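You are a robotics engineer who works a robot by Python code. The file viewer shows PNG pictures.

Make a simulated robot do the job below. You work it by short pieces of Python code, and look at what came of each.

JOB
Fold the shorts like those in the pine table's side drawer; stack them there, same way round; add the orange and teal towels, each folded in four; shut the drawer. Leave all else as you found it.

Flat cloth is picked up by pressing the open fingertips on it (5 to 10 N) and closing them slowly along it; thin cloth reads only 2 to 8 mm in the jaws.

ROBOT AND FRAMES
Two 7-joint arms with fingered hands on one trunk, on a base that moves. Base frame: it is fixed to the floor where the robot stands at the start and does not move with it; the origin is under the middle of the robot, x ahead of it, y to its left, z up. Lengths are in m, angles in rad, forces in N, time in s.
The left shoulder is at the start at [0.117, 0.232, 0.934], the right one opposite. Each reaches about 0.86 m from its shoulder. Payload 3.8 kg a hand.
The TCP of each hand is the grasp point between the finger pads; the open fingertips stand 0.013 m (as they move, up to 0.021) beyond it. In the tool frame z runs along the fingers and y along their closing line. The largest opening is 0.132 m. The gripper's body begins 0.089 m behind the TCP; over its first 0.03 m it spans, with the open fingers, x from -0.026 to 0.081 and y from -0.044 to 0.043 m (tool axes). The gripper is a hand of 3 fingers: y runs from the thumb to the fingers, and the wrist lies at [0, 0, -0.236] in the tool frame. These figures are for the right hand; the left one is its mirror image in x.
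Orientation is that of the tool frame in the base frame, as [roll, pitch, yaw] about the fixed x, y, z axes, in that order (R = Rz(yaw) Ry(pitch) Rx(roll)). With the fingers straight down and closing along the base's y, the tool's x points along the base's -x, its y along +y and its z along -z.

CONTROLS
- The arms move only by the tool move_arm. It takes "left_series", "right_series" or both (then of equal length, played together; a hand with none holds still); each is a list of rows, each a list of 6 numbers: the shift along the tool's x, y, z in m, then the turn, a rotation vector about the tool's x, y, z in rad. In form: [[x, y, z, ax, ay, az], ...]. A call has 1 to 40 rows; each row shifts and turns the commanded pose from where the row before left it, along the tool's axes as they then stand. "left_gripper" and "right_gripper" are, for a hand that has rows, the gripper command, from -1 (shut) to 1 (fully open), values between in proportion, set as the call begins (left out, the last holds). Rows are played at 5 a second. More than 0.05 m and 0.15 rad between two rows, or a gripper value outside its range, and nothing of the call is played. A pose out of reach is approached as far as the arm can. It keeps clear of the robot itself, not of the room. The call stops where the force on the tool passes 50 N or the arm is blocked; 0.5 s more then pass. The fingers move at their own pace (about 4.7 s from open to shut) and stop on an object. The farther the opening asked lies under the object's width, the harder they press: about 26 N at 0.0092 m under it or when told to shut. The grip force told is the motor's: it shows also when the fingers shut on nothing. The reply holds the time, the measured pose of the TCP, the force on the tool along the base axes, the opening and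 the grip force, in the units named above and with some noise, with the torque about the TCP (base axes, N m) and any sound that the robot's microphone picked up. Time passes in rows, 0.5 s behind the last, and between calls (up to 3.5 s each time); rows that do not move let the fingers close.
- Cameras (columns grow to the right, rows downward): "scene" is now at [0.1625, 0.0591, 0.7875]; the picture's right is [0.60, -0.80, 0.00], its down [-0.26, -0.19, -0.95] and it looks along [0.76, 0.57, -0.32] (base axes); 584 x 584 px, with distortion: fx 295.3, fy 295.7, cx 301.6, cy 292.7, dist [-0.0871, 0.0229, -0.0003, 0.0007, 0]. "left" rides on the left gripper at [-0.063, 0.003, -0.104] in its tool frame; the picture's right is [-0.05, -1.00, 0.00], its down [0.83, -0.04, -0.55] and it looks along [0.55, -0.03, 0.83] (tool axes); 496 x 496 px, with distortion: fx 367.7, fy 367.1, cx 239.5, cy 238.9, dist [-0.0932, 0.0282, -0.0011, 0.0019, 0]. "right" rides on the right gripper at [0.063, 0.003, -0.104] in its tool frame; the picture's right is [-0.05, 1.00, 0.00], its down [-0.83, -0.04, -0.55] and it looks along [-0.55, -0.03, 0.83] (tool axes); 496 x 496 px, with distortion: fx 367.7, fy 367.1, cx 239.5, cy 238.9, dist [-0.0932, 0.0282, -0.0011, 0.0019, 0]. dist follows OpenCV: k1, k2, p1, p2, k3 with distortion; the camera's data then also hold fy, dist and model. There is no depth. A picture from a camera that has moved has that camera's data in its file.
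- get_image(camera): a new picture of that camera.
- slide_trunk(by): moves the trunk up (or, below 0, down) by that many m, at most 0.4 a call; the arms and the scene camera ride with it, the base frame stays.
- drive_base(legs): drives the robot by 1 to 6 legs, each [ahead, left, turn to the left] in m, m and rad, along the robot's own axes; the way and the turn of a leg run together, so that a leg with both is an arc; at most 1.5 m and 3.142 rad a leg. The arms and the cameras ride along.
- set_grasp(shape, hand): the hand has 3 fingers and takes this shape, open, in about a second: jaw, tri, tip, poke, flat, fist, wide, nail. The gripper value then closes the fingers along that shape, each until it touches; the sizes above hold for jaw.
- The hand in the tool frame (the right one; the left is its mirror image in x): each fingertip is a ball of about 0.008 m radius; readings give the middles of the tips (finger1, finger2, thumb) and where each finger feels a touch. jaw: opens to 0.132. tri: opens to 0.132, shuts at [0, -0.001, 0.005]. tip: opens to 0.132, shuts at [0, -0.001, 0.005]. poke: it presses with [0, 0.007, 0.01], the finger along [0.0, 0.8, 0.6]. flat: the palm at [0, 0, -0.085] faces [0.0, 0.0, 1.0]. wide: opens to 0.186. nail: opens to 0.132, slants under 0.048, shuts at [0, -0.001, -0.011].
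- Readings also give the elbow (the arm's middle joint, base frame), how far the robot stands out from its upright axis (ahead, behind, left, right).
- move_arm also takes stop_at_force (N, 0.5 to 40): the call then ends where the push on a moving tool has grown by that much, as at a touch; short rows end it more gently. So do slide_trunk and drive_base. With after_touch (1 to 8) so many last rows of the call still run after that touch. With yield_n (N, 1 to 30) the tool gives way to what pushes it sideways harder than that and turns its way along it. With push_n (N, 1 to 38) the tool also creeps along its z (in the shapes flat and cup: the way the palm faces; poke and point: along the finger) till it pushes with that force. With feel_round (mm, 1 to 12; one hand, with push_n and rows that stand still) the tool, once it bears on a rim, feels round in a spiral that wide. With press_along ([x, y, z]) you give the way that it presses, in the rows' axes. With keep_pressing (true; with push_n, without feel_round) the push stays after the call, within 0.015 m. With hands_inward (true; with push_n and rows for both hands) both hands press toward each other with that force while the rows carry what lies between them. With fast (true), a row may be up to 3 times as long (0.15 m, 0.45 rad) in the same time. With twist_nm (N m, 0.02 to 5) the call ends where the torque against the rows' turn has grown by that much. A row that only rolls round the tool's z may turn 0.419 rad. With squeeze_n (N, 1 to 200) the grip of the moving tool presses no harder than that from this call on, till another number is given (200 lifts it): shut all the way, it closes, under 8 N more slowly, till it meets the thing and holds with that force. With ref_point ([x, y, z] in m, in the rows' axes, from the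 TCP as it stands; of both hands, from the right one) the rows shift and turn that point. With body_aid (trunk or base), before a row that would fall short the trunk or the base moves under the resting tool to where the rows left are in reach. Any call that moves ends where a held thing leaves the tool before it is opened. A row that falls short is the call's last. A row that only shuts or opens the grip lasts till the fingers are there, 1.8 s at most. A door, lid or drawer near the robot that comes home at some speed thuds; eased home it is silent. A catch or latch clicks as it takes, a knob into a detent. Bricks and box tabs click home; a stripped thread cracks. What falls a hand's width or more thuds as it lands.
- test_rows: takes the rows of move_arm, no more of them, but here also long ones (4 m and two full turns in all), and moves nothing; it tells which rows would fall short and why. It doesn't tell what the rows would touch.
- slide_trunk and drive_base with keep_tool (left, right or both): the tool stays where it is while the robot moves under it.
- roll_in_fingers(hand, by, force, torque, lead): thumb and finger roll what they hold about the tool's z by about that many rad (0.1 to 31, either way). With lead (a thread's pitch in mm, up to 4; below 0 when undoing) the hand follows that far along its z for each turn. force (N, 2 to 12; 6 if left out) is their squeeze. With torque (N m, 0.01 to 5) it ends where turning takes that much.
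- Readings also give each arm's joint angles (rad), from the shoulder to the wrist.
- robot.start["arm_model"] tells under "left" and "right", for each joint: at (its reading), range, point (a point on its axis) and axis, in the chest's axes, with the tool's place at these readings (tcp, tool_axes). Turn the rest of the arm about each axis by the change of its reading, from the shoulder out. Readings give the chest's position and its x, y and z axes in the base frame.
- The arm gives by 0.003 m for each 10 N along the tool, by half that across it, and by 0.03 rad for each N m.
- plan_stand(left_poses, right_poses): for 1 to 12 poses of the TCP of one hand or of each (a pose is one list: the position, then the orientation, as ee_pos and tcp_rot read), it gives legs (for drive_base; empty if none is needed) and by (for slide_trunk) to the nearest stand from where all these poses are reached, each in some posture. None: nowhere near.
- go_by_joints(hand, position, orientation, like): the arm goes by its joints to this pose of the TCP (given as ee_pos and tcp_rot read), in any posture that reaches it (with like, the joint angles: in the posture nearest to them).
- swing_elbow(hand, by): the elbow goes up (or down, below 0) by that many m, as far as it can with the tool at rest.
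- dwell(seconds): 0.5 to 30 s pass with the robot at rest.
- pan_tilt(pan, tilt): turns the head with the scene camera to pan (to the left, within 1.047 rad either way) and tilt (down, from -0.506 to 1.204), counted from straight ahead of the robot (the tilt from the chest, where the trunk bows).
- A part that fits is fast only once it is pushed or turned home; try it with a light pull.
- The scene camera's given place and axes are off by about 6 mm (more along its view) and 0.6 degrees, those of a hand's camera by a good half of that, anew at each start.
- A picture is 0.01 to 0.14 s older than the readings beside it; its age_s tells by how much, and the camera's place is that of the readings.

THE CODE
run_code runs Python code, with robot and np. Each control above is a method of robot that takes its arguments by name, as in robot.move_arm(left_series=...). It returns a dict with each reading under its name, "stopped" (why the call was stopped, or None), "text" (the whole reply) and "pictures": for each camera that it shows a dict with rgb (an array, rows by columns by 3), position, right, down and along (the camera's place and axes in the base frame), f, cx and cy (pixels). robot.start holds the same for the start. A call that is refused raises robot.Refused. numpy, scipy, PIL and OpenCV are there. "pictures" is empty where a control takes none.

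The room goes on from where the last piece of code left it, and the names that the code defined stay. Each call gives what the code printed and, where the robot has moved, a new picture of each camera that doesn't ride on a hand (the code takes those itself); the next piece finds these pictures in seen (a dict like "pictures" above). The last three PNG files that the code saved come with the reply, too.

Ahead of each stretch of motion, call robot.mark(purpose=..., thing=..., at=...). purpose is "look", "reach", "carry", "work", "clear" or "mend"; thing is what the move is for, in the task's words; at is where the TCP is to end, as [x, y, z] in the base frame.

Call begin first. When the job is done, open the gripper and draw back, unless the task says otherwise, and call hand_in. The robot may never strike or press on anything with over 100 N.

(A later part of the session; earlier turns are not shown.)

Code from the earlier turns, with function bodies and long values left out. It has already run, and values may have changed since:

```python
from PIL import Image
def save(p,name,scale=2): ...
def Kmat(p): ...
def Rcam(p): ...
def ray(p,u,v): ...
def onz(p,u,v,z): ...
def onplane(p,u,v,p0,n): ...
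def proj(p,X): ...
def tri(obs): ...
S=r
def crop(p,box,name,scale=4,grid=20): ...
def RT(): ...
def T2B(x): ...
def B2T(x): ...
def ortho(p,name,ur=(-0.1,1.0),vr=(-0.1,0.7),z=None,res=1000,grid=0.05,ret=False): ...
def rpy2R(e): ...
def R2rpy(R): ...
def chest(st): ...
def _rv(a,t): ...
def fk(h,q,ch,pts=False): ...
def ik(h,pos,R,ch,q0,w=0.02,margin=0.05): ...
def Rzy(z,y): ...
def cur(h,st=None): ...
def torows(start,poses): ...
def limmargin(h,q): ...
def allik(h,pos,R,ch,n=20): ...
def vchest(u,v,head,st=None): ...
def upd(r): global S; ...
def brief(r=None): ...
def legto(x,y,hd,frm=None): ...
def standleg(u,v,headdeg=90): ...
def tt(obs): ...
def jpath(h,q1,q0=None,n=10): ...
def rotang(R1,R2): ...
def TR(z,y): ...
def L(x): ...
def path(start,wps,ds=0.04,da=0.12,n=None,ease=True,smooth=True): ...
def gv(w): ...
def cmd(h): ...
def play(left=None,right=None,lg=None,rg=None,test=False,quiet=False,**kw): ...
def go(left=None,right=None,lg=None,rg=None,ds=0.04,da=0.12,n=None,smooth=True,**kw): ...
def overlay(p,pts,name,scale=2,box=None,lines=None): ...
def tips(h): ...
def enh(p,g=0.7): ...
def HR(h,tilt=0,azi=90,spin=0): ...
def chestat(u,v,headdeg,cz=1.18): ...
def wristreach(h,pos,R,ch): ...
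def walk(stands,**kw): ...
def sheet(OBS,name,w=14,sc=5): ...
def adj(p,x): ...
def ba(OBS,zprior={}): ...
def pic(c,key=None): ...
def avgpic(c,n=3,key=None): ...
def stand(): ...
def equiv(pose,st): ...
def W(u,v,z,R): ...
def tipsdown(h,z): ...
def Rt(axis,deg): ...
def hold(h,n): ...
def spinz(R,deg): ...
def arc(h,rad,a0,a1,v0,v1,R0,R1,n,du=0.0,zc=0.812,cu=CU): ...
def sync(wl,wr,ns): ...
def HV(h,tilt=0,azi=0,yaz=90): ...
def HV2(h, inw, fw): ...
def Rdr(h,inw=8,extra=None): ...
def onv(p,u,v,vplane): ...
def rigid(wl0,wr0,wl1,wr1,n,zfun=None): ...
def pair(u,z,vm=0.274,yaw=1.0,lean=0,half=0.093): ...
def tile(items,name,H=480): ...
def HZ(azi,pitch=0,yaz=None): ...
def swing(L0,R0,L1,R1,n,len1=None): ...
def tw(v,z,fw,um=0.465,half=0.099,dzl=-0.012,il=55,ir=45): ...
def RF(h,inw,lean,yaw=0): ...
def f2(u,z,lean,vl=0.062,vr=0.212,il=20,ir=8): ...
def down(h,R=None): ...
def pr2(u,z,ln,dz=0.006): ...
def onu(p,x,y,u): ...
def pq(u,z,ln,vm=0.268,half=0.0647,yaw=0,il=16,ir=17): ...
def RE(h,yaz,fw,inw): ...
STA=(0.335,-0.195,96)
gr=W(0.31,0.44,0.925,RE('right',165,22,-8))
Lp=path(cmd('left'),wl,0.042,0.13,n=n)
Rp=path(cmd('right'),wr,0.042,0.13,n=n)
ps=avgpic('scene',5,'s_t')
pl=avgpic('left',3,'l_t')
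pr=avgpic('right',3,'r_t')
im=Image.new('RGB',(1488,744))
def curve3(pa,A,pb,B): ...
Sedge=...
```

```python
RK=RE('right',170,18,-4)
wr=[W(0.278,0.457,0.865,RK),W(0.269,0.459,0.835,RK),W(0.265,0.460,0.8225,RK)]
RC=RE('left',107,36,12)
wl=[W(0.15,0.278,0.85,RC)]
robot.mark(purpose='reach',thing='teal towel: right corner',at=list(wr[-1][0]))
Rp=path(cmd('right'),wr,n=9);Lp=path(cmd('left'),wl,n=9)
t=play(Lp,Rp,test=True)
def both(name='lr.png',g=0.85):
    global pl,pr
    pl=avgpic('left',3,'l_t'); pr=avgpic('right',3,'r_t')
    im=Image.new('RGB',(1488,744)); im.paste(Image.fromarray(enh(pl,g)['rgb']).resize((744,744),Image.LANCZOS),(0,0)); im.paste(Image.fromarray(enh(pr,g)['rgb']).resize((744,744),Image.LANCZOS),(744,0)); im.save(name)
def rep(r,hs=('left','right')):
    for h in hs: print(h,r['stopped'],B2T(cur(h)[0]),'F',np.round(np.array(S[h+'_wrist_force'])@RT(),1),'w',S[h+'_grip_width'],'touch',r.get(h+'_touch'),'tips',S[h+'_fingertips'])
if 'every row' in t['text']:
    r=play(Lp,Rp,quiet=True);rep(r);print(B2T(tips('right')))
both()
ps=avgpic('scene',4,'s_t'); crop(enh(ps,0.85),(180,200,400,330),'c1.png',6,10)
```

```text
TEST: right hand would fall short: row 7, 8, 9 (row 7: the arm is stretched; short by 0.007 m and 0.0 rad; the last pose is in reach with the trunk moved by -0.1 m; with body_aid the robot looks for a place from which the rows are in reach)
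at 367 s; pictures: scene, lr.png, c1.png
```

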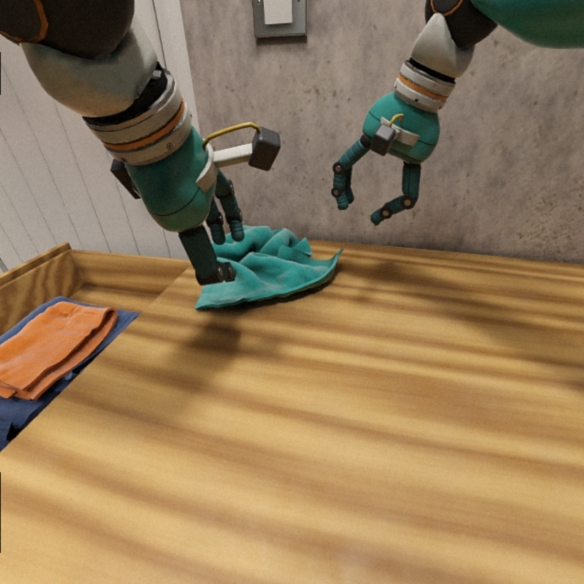

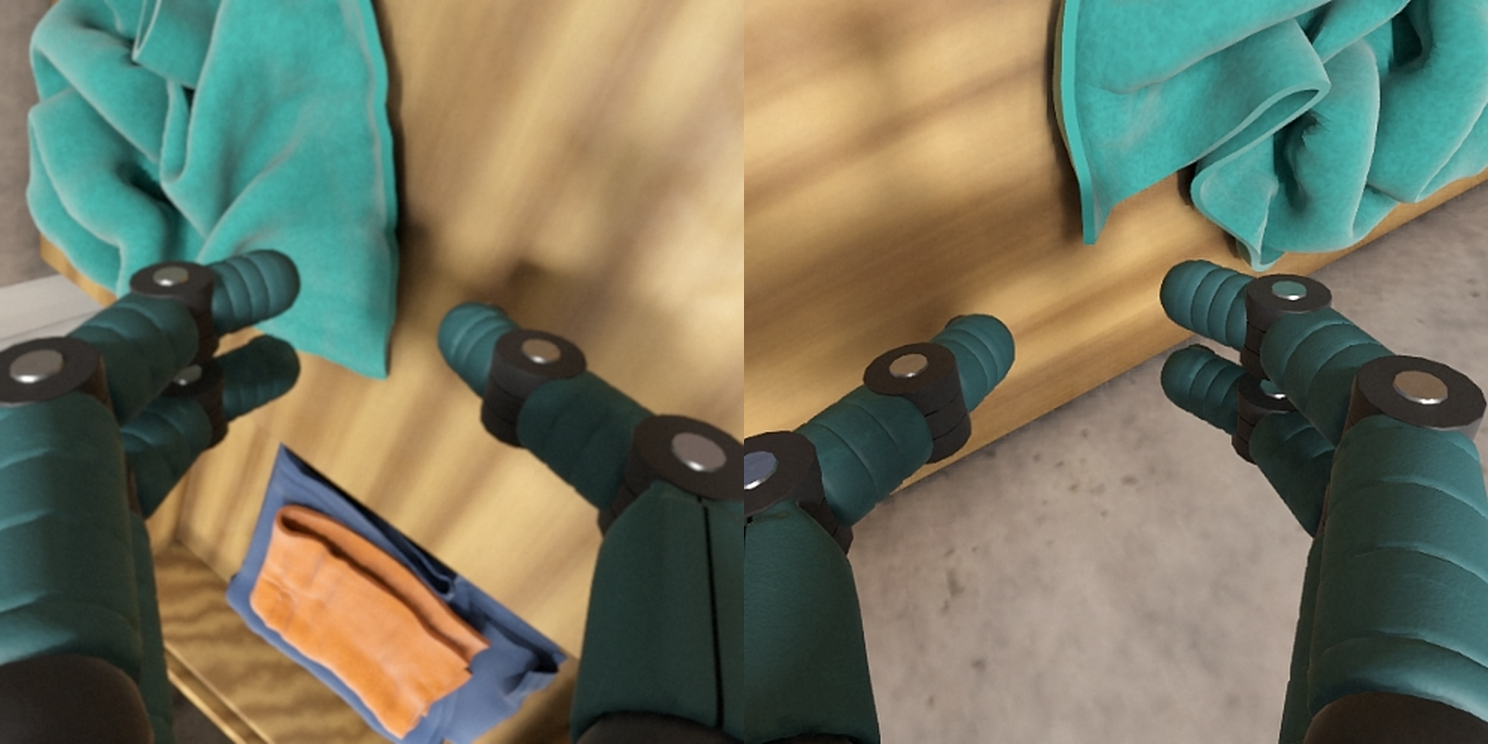

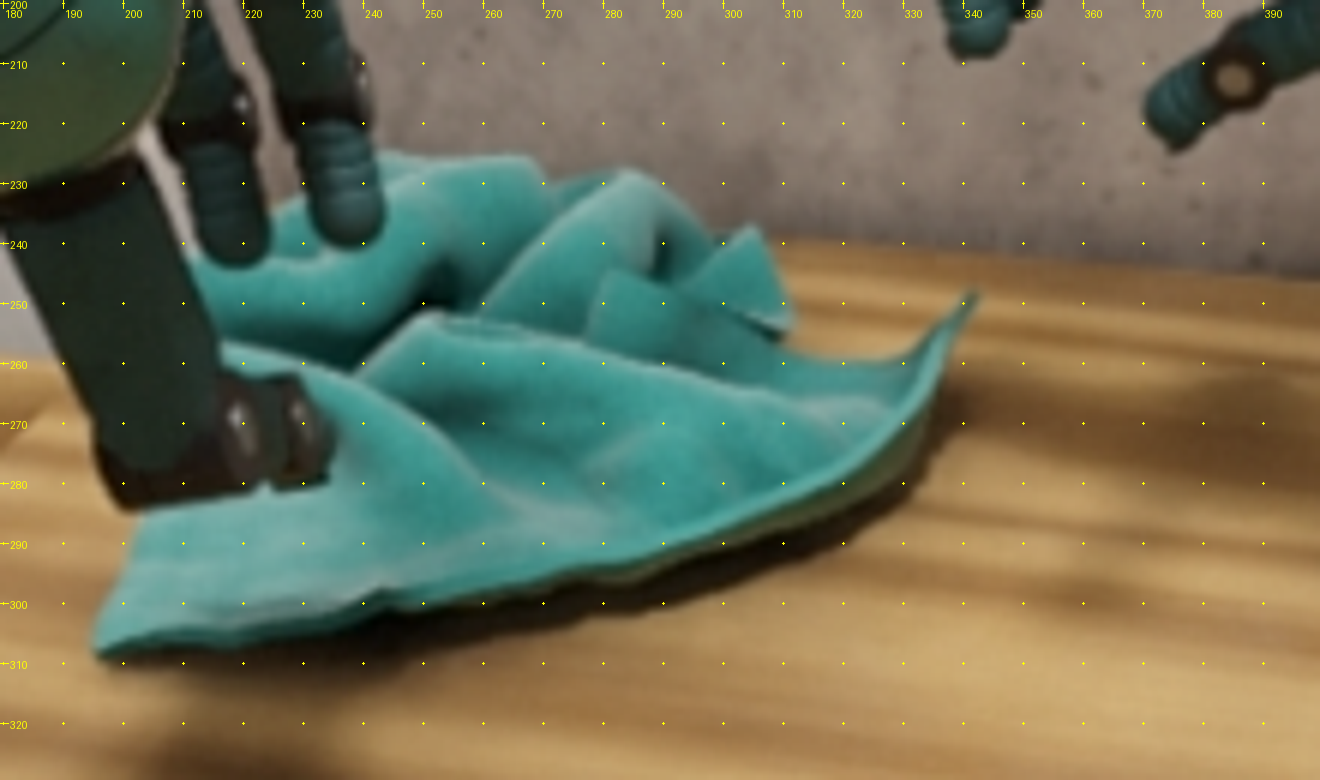

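```python
RK=RE('right',168,21,-14)
wr=[W(0.278,0.452,0.865,RK),W(0.269,0.457,0.836,RK),W(0.265,0.459,0.8235,RK)]
Rp=path(cmd('right'),wr,n=9);Lp=path(cmd('left'),wl,n=9)
t=play(Lp,Rp,test=True)
if 'every row' in t['text']:
    r=play(Lp,Rp,quiet=True);rep(r);print(B2T(tips('right')))
both()
ps=avgpic('scene',4,'s_t'); crop(enh(ps,0.85),(180,200,400,330),'c1.png',6,10)
```

```text
TEST: every row is in reach
left None [0.1502 0.2778 0.8499] F [-0.3  0.1 -0.5] w 0.0317 touch None tips [[-0.0121, 0.0235, 0.0052], [0.0125, 0.0228, 0.0049], [0.0001, -0.0254, 0.004]]
right None [0.2648 0.4591 0.8251] F [0.8 0.4 5. ] w 0.0342 touch [None, None, [0.0049, -0.028, 0.0132]] tips [[0.012, 0.0249, 0.0058], [-0.0122, 0.0258, 0.0053], [-0.0002, -0.0254, 0.0026]]
[[0.237  0.4546 0.8261]
 [0.2433 0.4771 0.8323]
 [0.2873 0.4551 0.8137]]
at 369 s; pictures: scene, lr.png, c1.png
```

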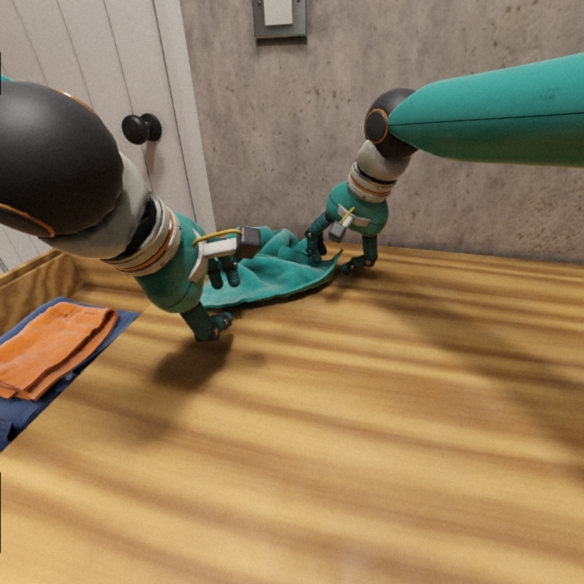

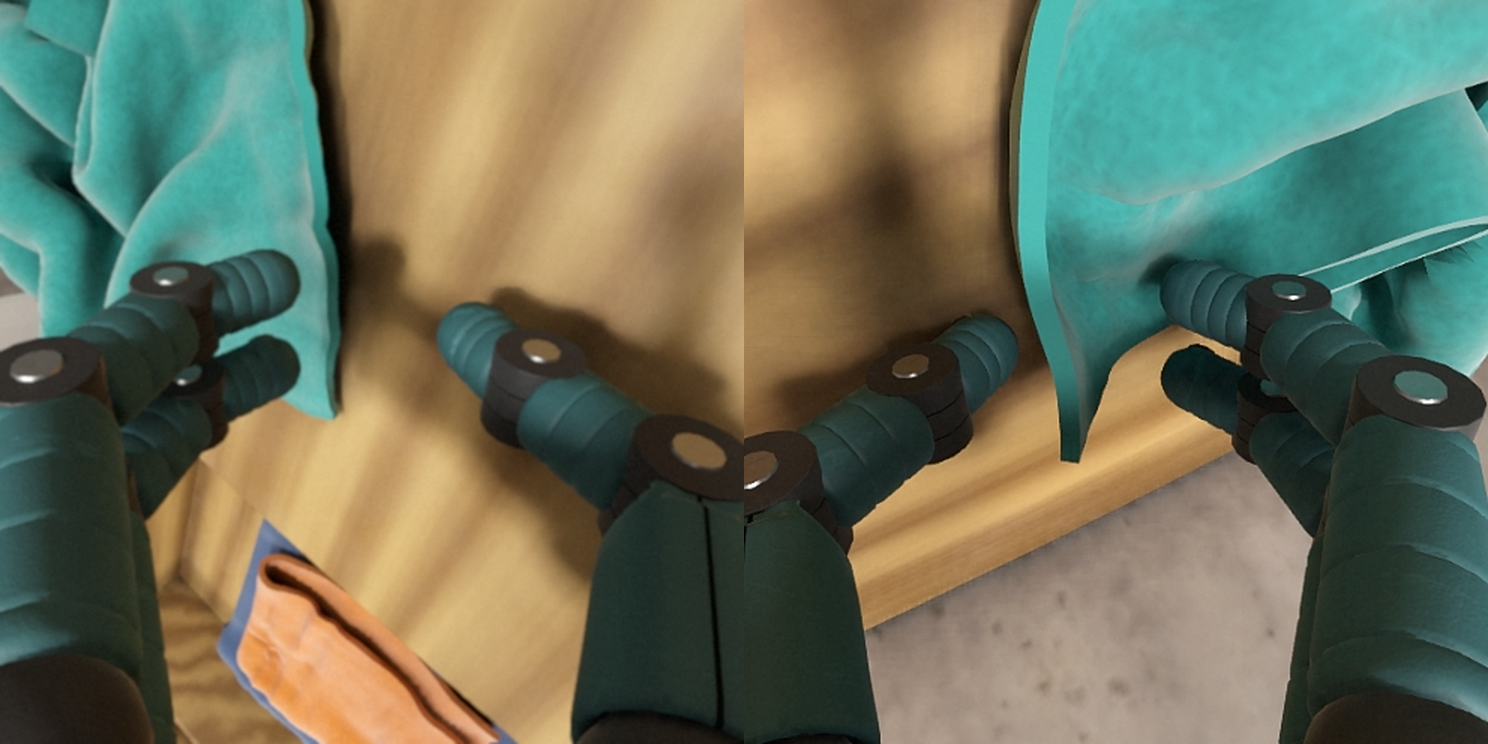

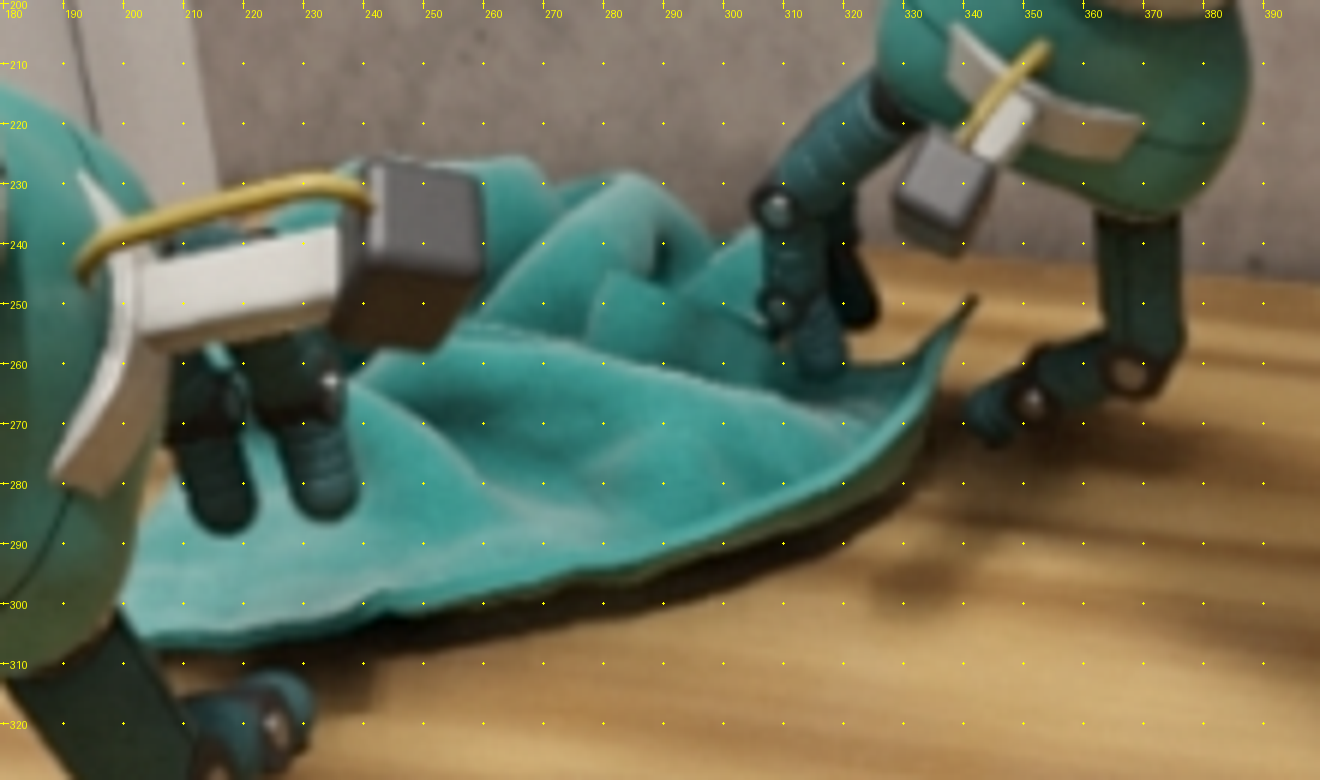

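```python
robot.mark(purpose='work',thing='teal towel: spread it',at=list(T2B([0.305,0.415,0.90])))
_,Rp=sync(None,[W(0.264,0.455,0.8245,RK),W(0.264,0.455,0.8225,RK),W(0.264,0.455,0.8225,RK)],[2,3,4])
r=play(None,Rp,rg=-1,quiet=True);rep(r,['right'])
pr=avgpic('right',3,'r_t'); save(enh(pr,0.8),'r_a.png',2)
```

```text
right None [0.2633 0.455  0.8224] F [-0.4  0.1  0.7] w 0.0 touch None tips [[0.0117, 0.004, 0.0057], [-0.0116, 0.0026, 0.0059], [0.0001, -0.0078, 0.0033]]
at 371 s; pictures: scene, r_a.png
```

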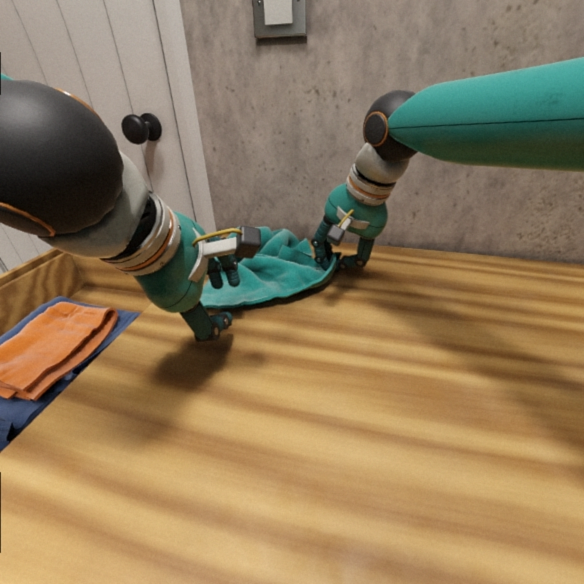

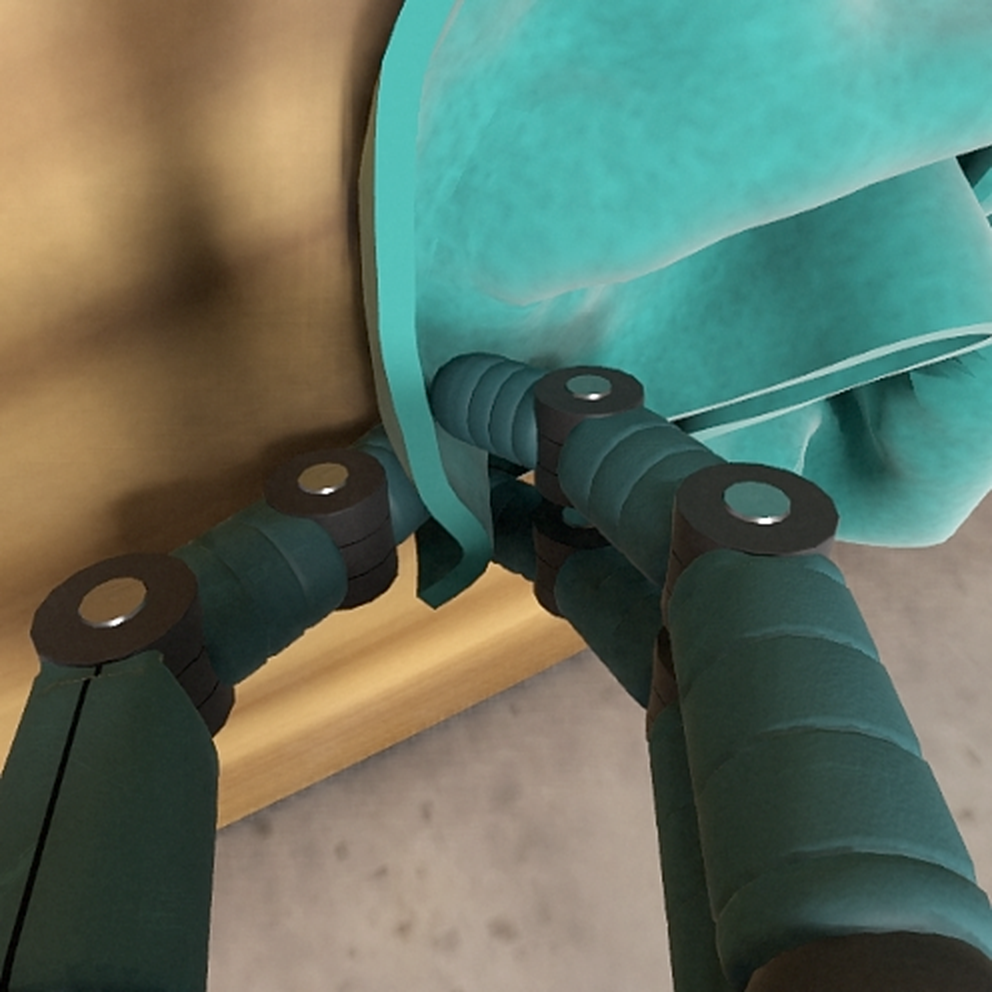

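```python
RK2=RE('right',120,22,-10)
Rp=path(cmd('right'),[W(0.275,0.448,0.855,RE('right',155,21,-13)),W(0.31,0.408,0.90,RK2)],n=9)
t=play(None,Rp,test=True)
if 'every row' in t['text']:
    r=play(None,Rp,quiet=True);rep(r,['right'])
both()
ps=avgpic('scene',4,'s_t'); crop(enh(ps,0.85),(170,180,400,340),'c1.png',6,10)
crop(enh(pl,0.85),(120,0,330,320),'c2.png',3,20)
```

```text
TEST: every row is in reach
right None [0.3099 0.4076 0.9005] F [-0.4  0.5  0.6] w 0.0 touch None tips [[0.0117, 0.004, 0.0057], [-0.0116, 0.0026, 0.0059], [0.0001, -0.0078, 0.0033]]
at 374 s; pictures: scene, lr.png, c1.png, c2.png
```

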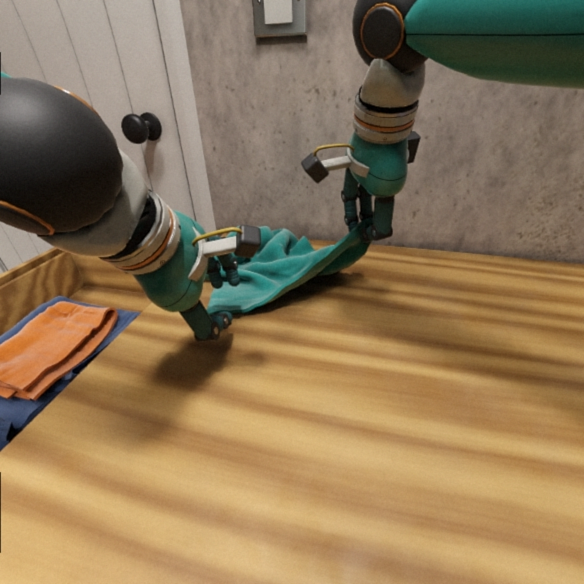

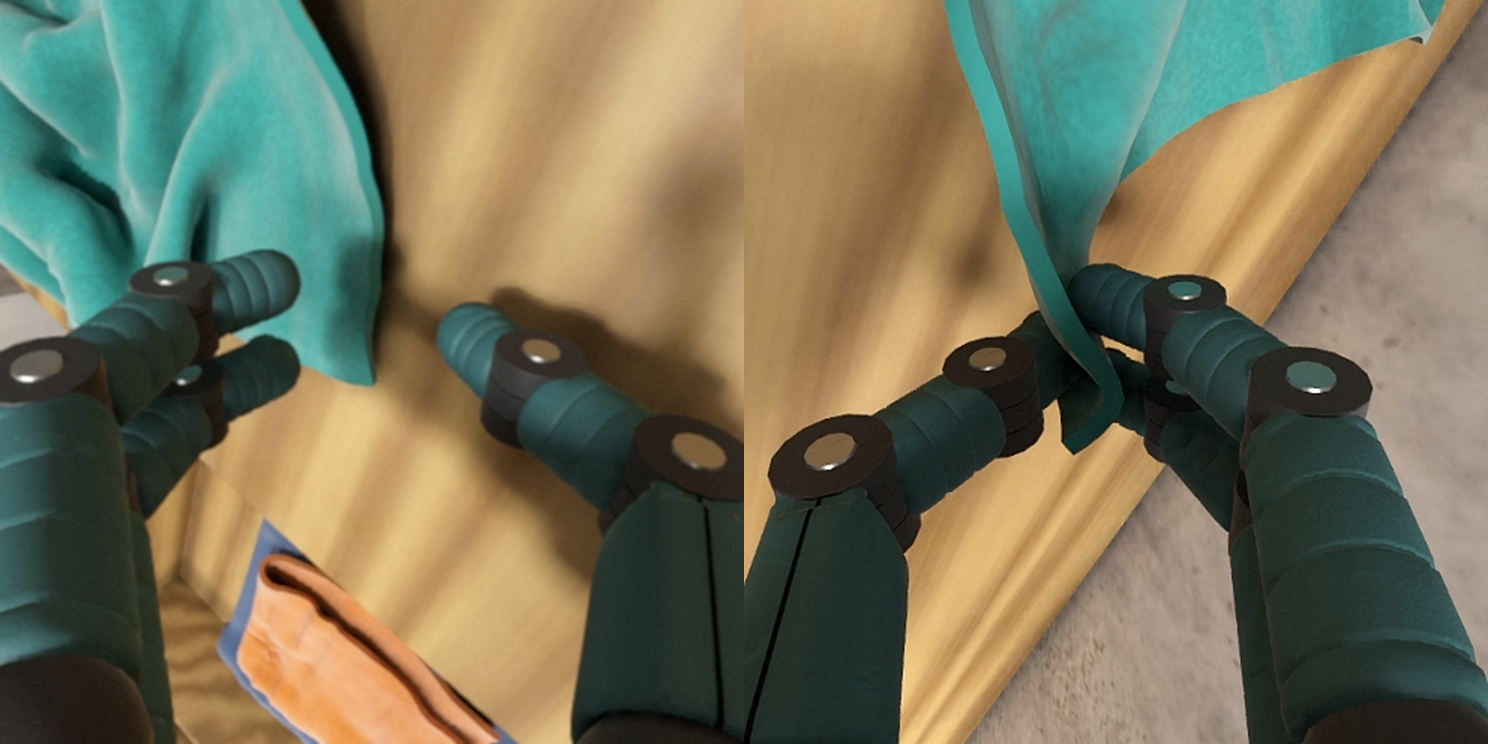

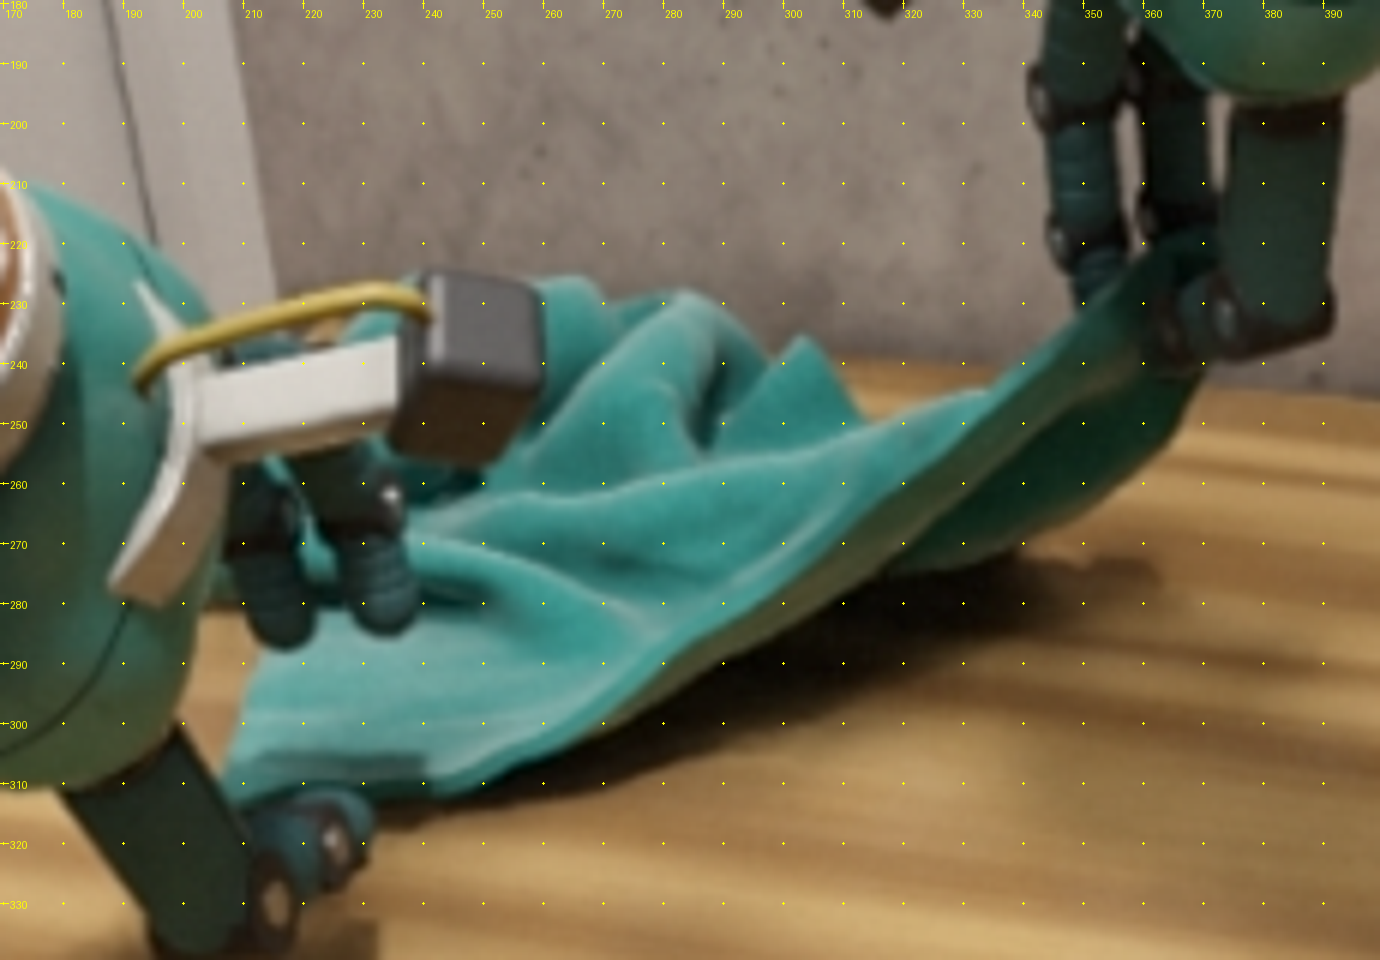

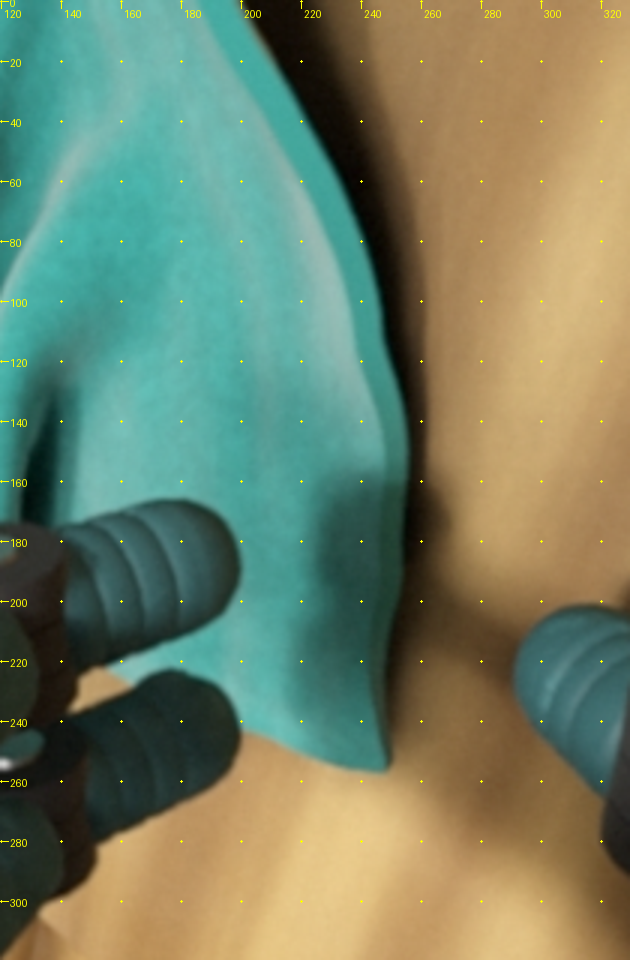

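```python
Sedge=[(205,314),(218,312),(232,310.5),(243,310.5),(262,302.5),(280,288.5),(300,276),(320,259.5),(335,245.5)]
curve3(pl,[(248,254),(247,220),(251,180),(251,145),(243,110),(232,70),(214,35),(194,0)],ps,Sedge)
print(B2T(onz(pl,248,254,0.808)),B2T(onz(pl,200,243,0.806)),B2T(onz(pl,160,223,0.805)))
```

```text
(248, 254) [0.119  0.2903 0.8138] 0.0001 [210. 313.]
(247, 220) [0.1343 0.2965 0.8142] 0.0001 [223. 312.]
(251, 180) [0.1528 0.3003 0.8157] 0.0 [236. 310.]
(251, 145) [0.1671 0.3046 0.8174] 0.0 [247. 309.]
(243, 110) [0.1794 0.3102 0.8219] 0.0003 [256. 305.]
(232, 70) [0.1931 0.3138 0.8309] 0.0001 [266. 299.]
(214, 35) [0.2028 0.3201 0.838 ] 0.0003 [275. 293.]
(194, 0) [0.2109 0.328  0.8424] 0.0002 [282. 287.]
[0.1148 0.2931 0.808 ] [0.1016 0.3232 0.806 ] [0.0956 0.3551 0.805 ]
at 374 s; pictures: none, as the robot has not moved
```

```python
RC=RE('left',107,42,14)
wl=[W(0.180,0.296,0.833,RC),W(0.183,0.312,0.8295,RC),W(0.174,0.341,0.8295,RC),W(0.131,0.328,0.8295,RC)]
robot.mark(purpose='reach',thing='teal towel: left corner',at=list(wl[-1][0]))
Lp,_=sync(wl,None,[3,2,3,5])
t=play(Lp,None,test=True)
if 'every row' in t['text']:
    r=play(Lp,None,lg=gv(0.036),quiet=True);rep(r);print(B2T(tips('left')))
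both()
ps=avgpic('scene',4,'s_t'); crop(enh(ps,0.85),(140,180,400,340),'c1.png',5,10)
```

```text
TEST: every row is in reach
left None [0.1312 0.3275 0.8293] F [-0.3  0.4 -0.5] w 0.0355 touch None tips [[-0.0115, 0.0255, 0.0045], [0.0121, 0.0258, 0.0049], [0.0001, -0.0271, 0.0044]]
right None [0.3097 0.4078 0.9001] F [-0.3  0.   0.7] w 0.0 touch None tips [[0.0117, 0.004, 0.0057], [-0.0116, 0.0026, 0.0059], [0.0001, -0.0078, 0.0033]]
[[0.1371 0.3502 0.8452]
 [0.114  0.3477 0.8409]
 [0.1371 0.3113 0.808 ]]
at 377 s; pictures: scene, lr.png, c1.png
```

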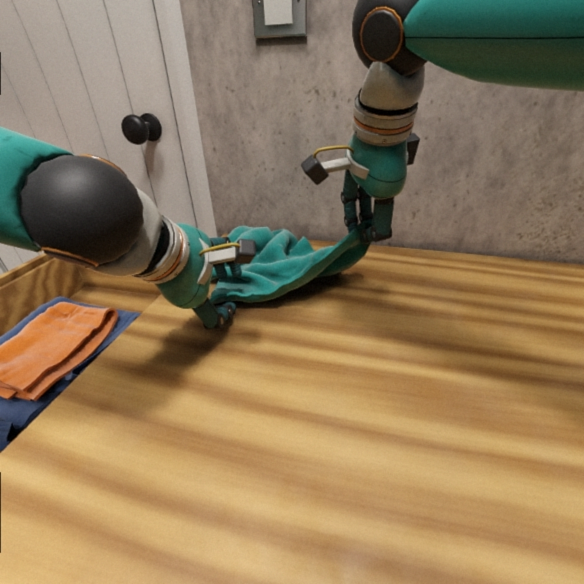

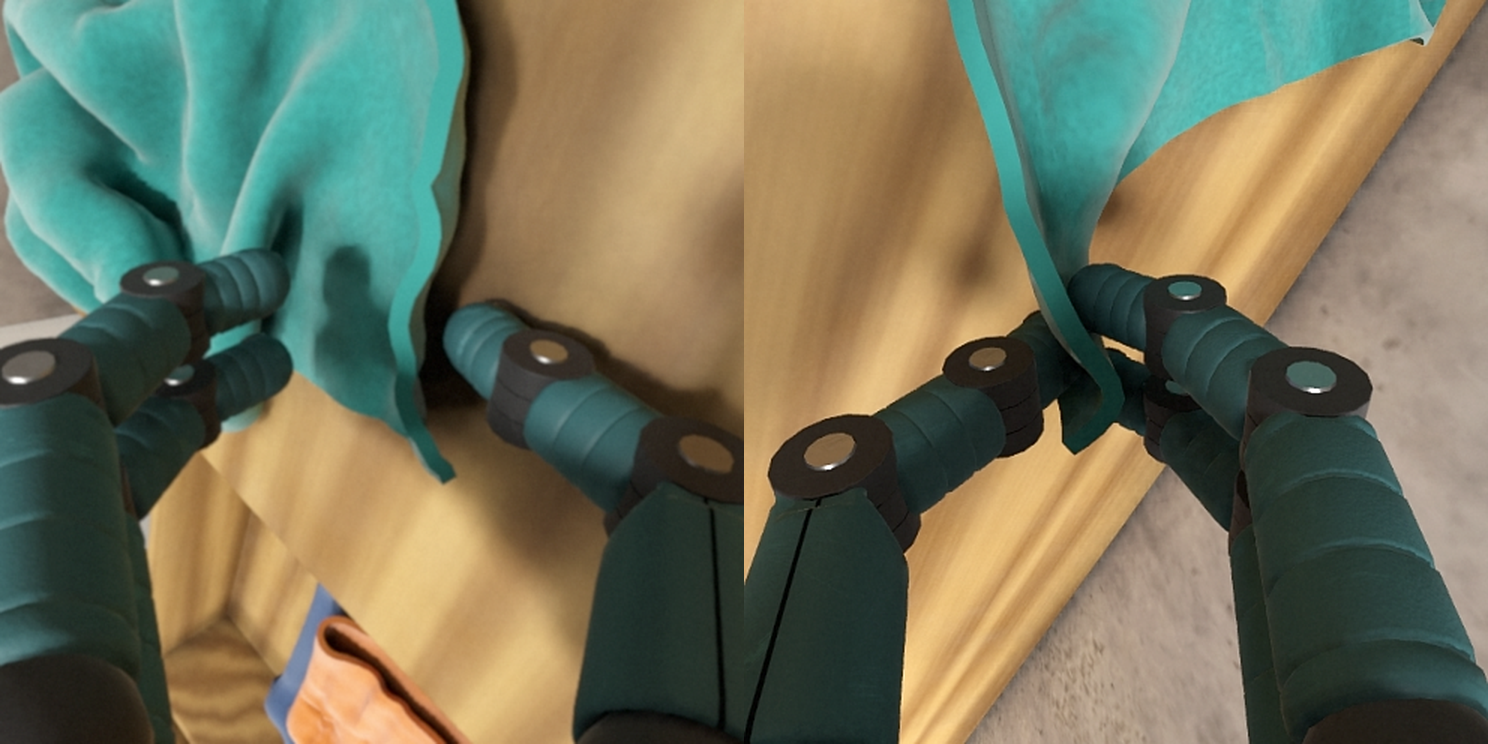

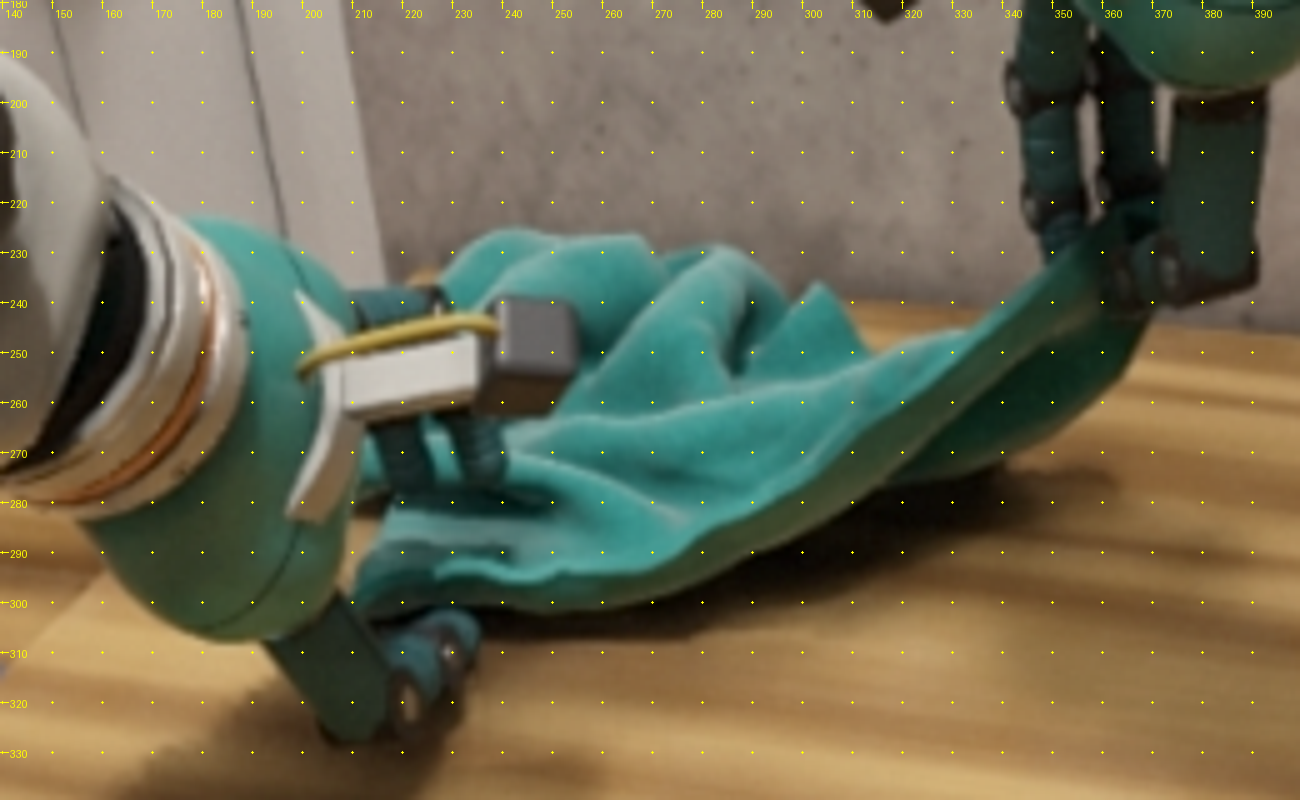

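```python
crop(enh(ps,0.7),(195,265,300,320),'c1.png',12,10)
crop(enh(pl,0.8),(170,80,340,340),'c2.png',4,20)
Sedge=[(205,306),(211,301),(220,298),(227,294.5),(235,292.5),(245,295),(255,294.5),(268,292.5),(280,286)]
curve3(pl,[(299,319),(275,280),(268,250),(267,222),(280,185),(287,160),(283,127),(293,90)],ps,Sedge)
print([np.round(B2T(onz(pl,x,y,0.807)),4) for x,y in[(265,280),(230,268),(195,250)]])
```

```text
(299, 319) [0.1082 0.3005 0.8191] 0.0 [206. 305.]
(275, 280) [0.1161 0.3143 0.8201] 0.0001 [215. 300.]
(268, 250) [0.1276 0.3189 0.8243] 0.0 [224. 296.]
(267, 222) [0.1397 0.3195 0.8302] 0.0 [231. 294.]
(280, 185) [0.1535 0.318  0.8327] 0.0001 [240. 294.]
(287, 160) [0.16   0.3204 0.8297] 0.0001 [245. 295.]
(283, 127) [0.1673 0.3275 0.8263] 0.0001 [252. 295.]
(293, 90) [0.1784 0.3255 0.8304] 0.0 [259. 294.]
[array([0.1033, 0.3248, 0.807 ]), array([0.0965, 0.3433, 0.807 ]), array([0.0915, 0.3661, 0.807 ])]
at 377 s; pictures: c1.png, c2.png
```

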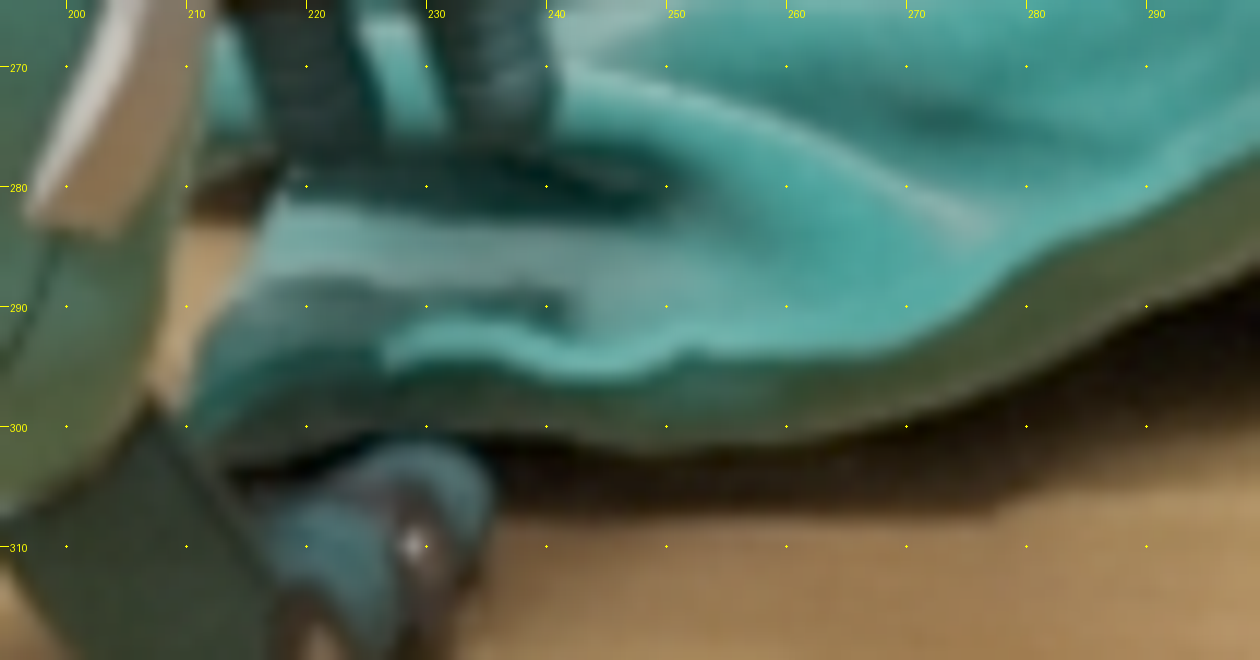

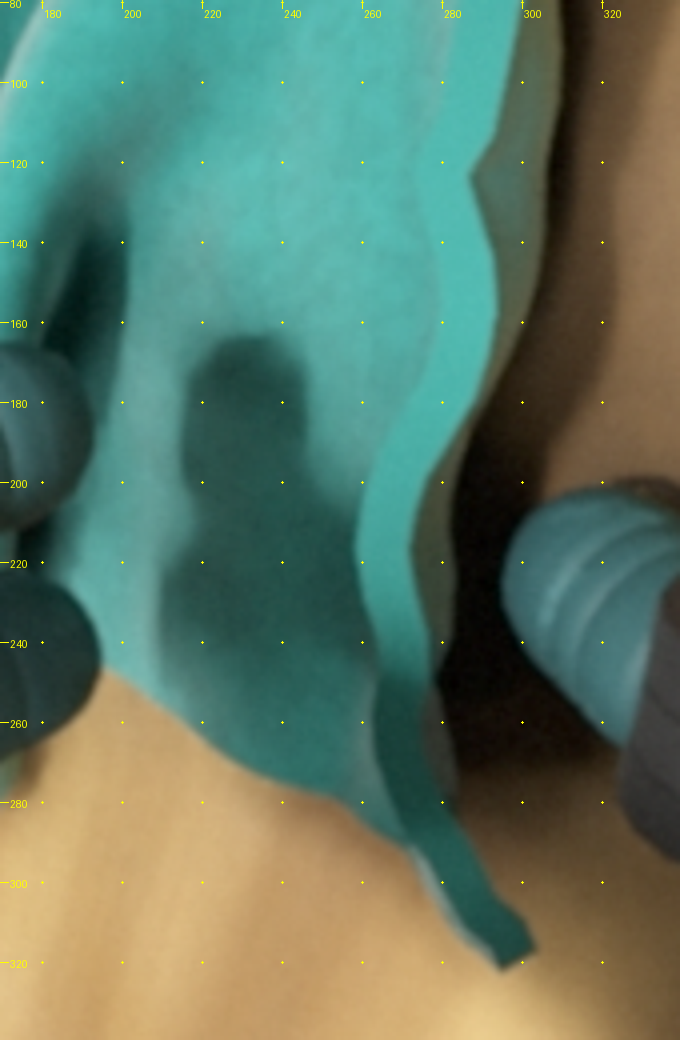

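```python
RC2=RE('left',104,16,10)
Lp,_=sync([W(0.127,0.335,0.8205,RC2)],None,[5])
t=play(Lp,None,test=True)
if 'every row' in t['text']:
    r=play(Lp,None,quiet=True);rep(r,['left']);print(B2T(tips('left')))
    pl=avgpic('left',3,'l_t'); save(enh(pl,0.8),'l_a.png',2)
    robot.mark(purpose='work',thing='teal towel: pinch the left corner',at=list(cur('left')[0]))
    Lp,_=sync([W(0.127,0.335,0.8165,RC2)]*2,None,[5,4])
    r=play(Lp,None,lg=-1,quiet=True);rep(r,['left'])
    pl=avgpic('left',3,'l_t'); save(enh(pl,0.8),'l_b.png',2)
```

```text
TEST: every row is in reach
left None [0.127  0.3348 0.8203] F [-0.2  0.2  0.4] w 0.0368 touch [None, None, [0.0049, -0.0303, 0.0147]] tips [[-0.0115, 0.0255, 0.0045], [0.0121, 0.0258, 0.0049], [0.0001, -0.0271, 0.0044]]
[[0.1326 0.3622 0.825 ]
 [0.1097 0.358  0.8206]
 [0.1337 0.3109 0.8087]]
left None [0.1271 0.3351 0.8168] F [-0.3  0.   1.6] w 0.0 touch None tips [[-0.0124, 0.0037, 0.0062], [0.0119, 0.0041, 0.0061], [-0.0005, -0.011, 0.0055]]
at 382 s; pictures: scene, l_a.png, l_b.png
```

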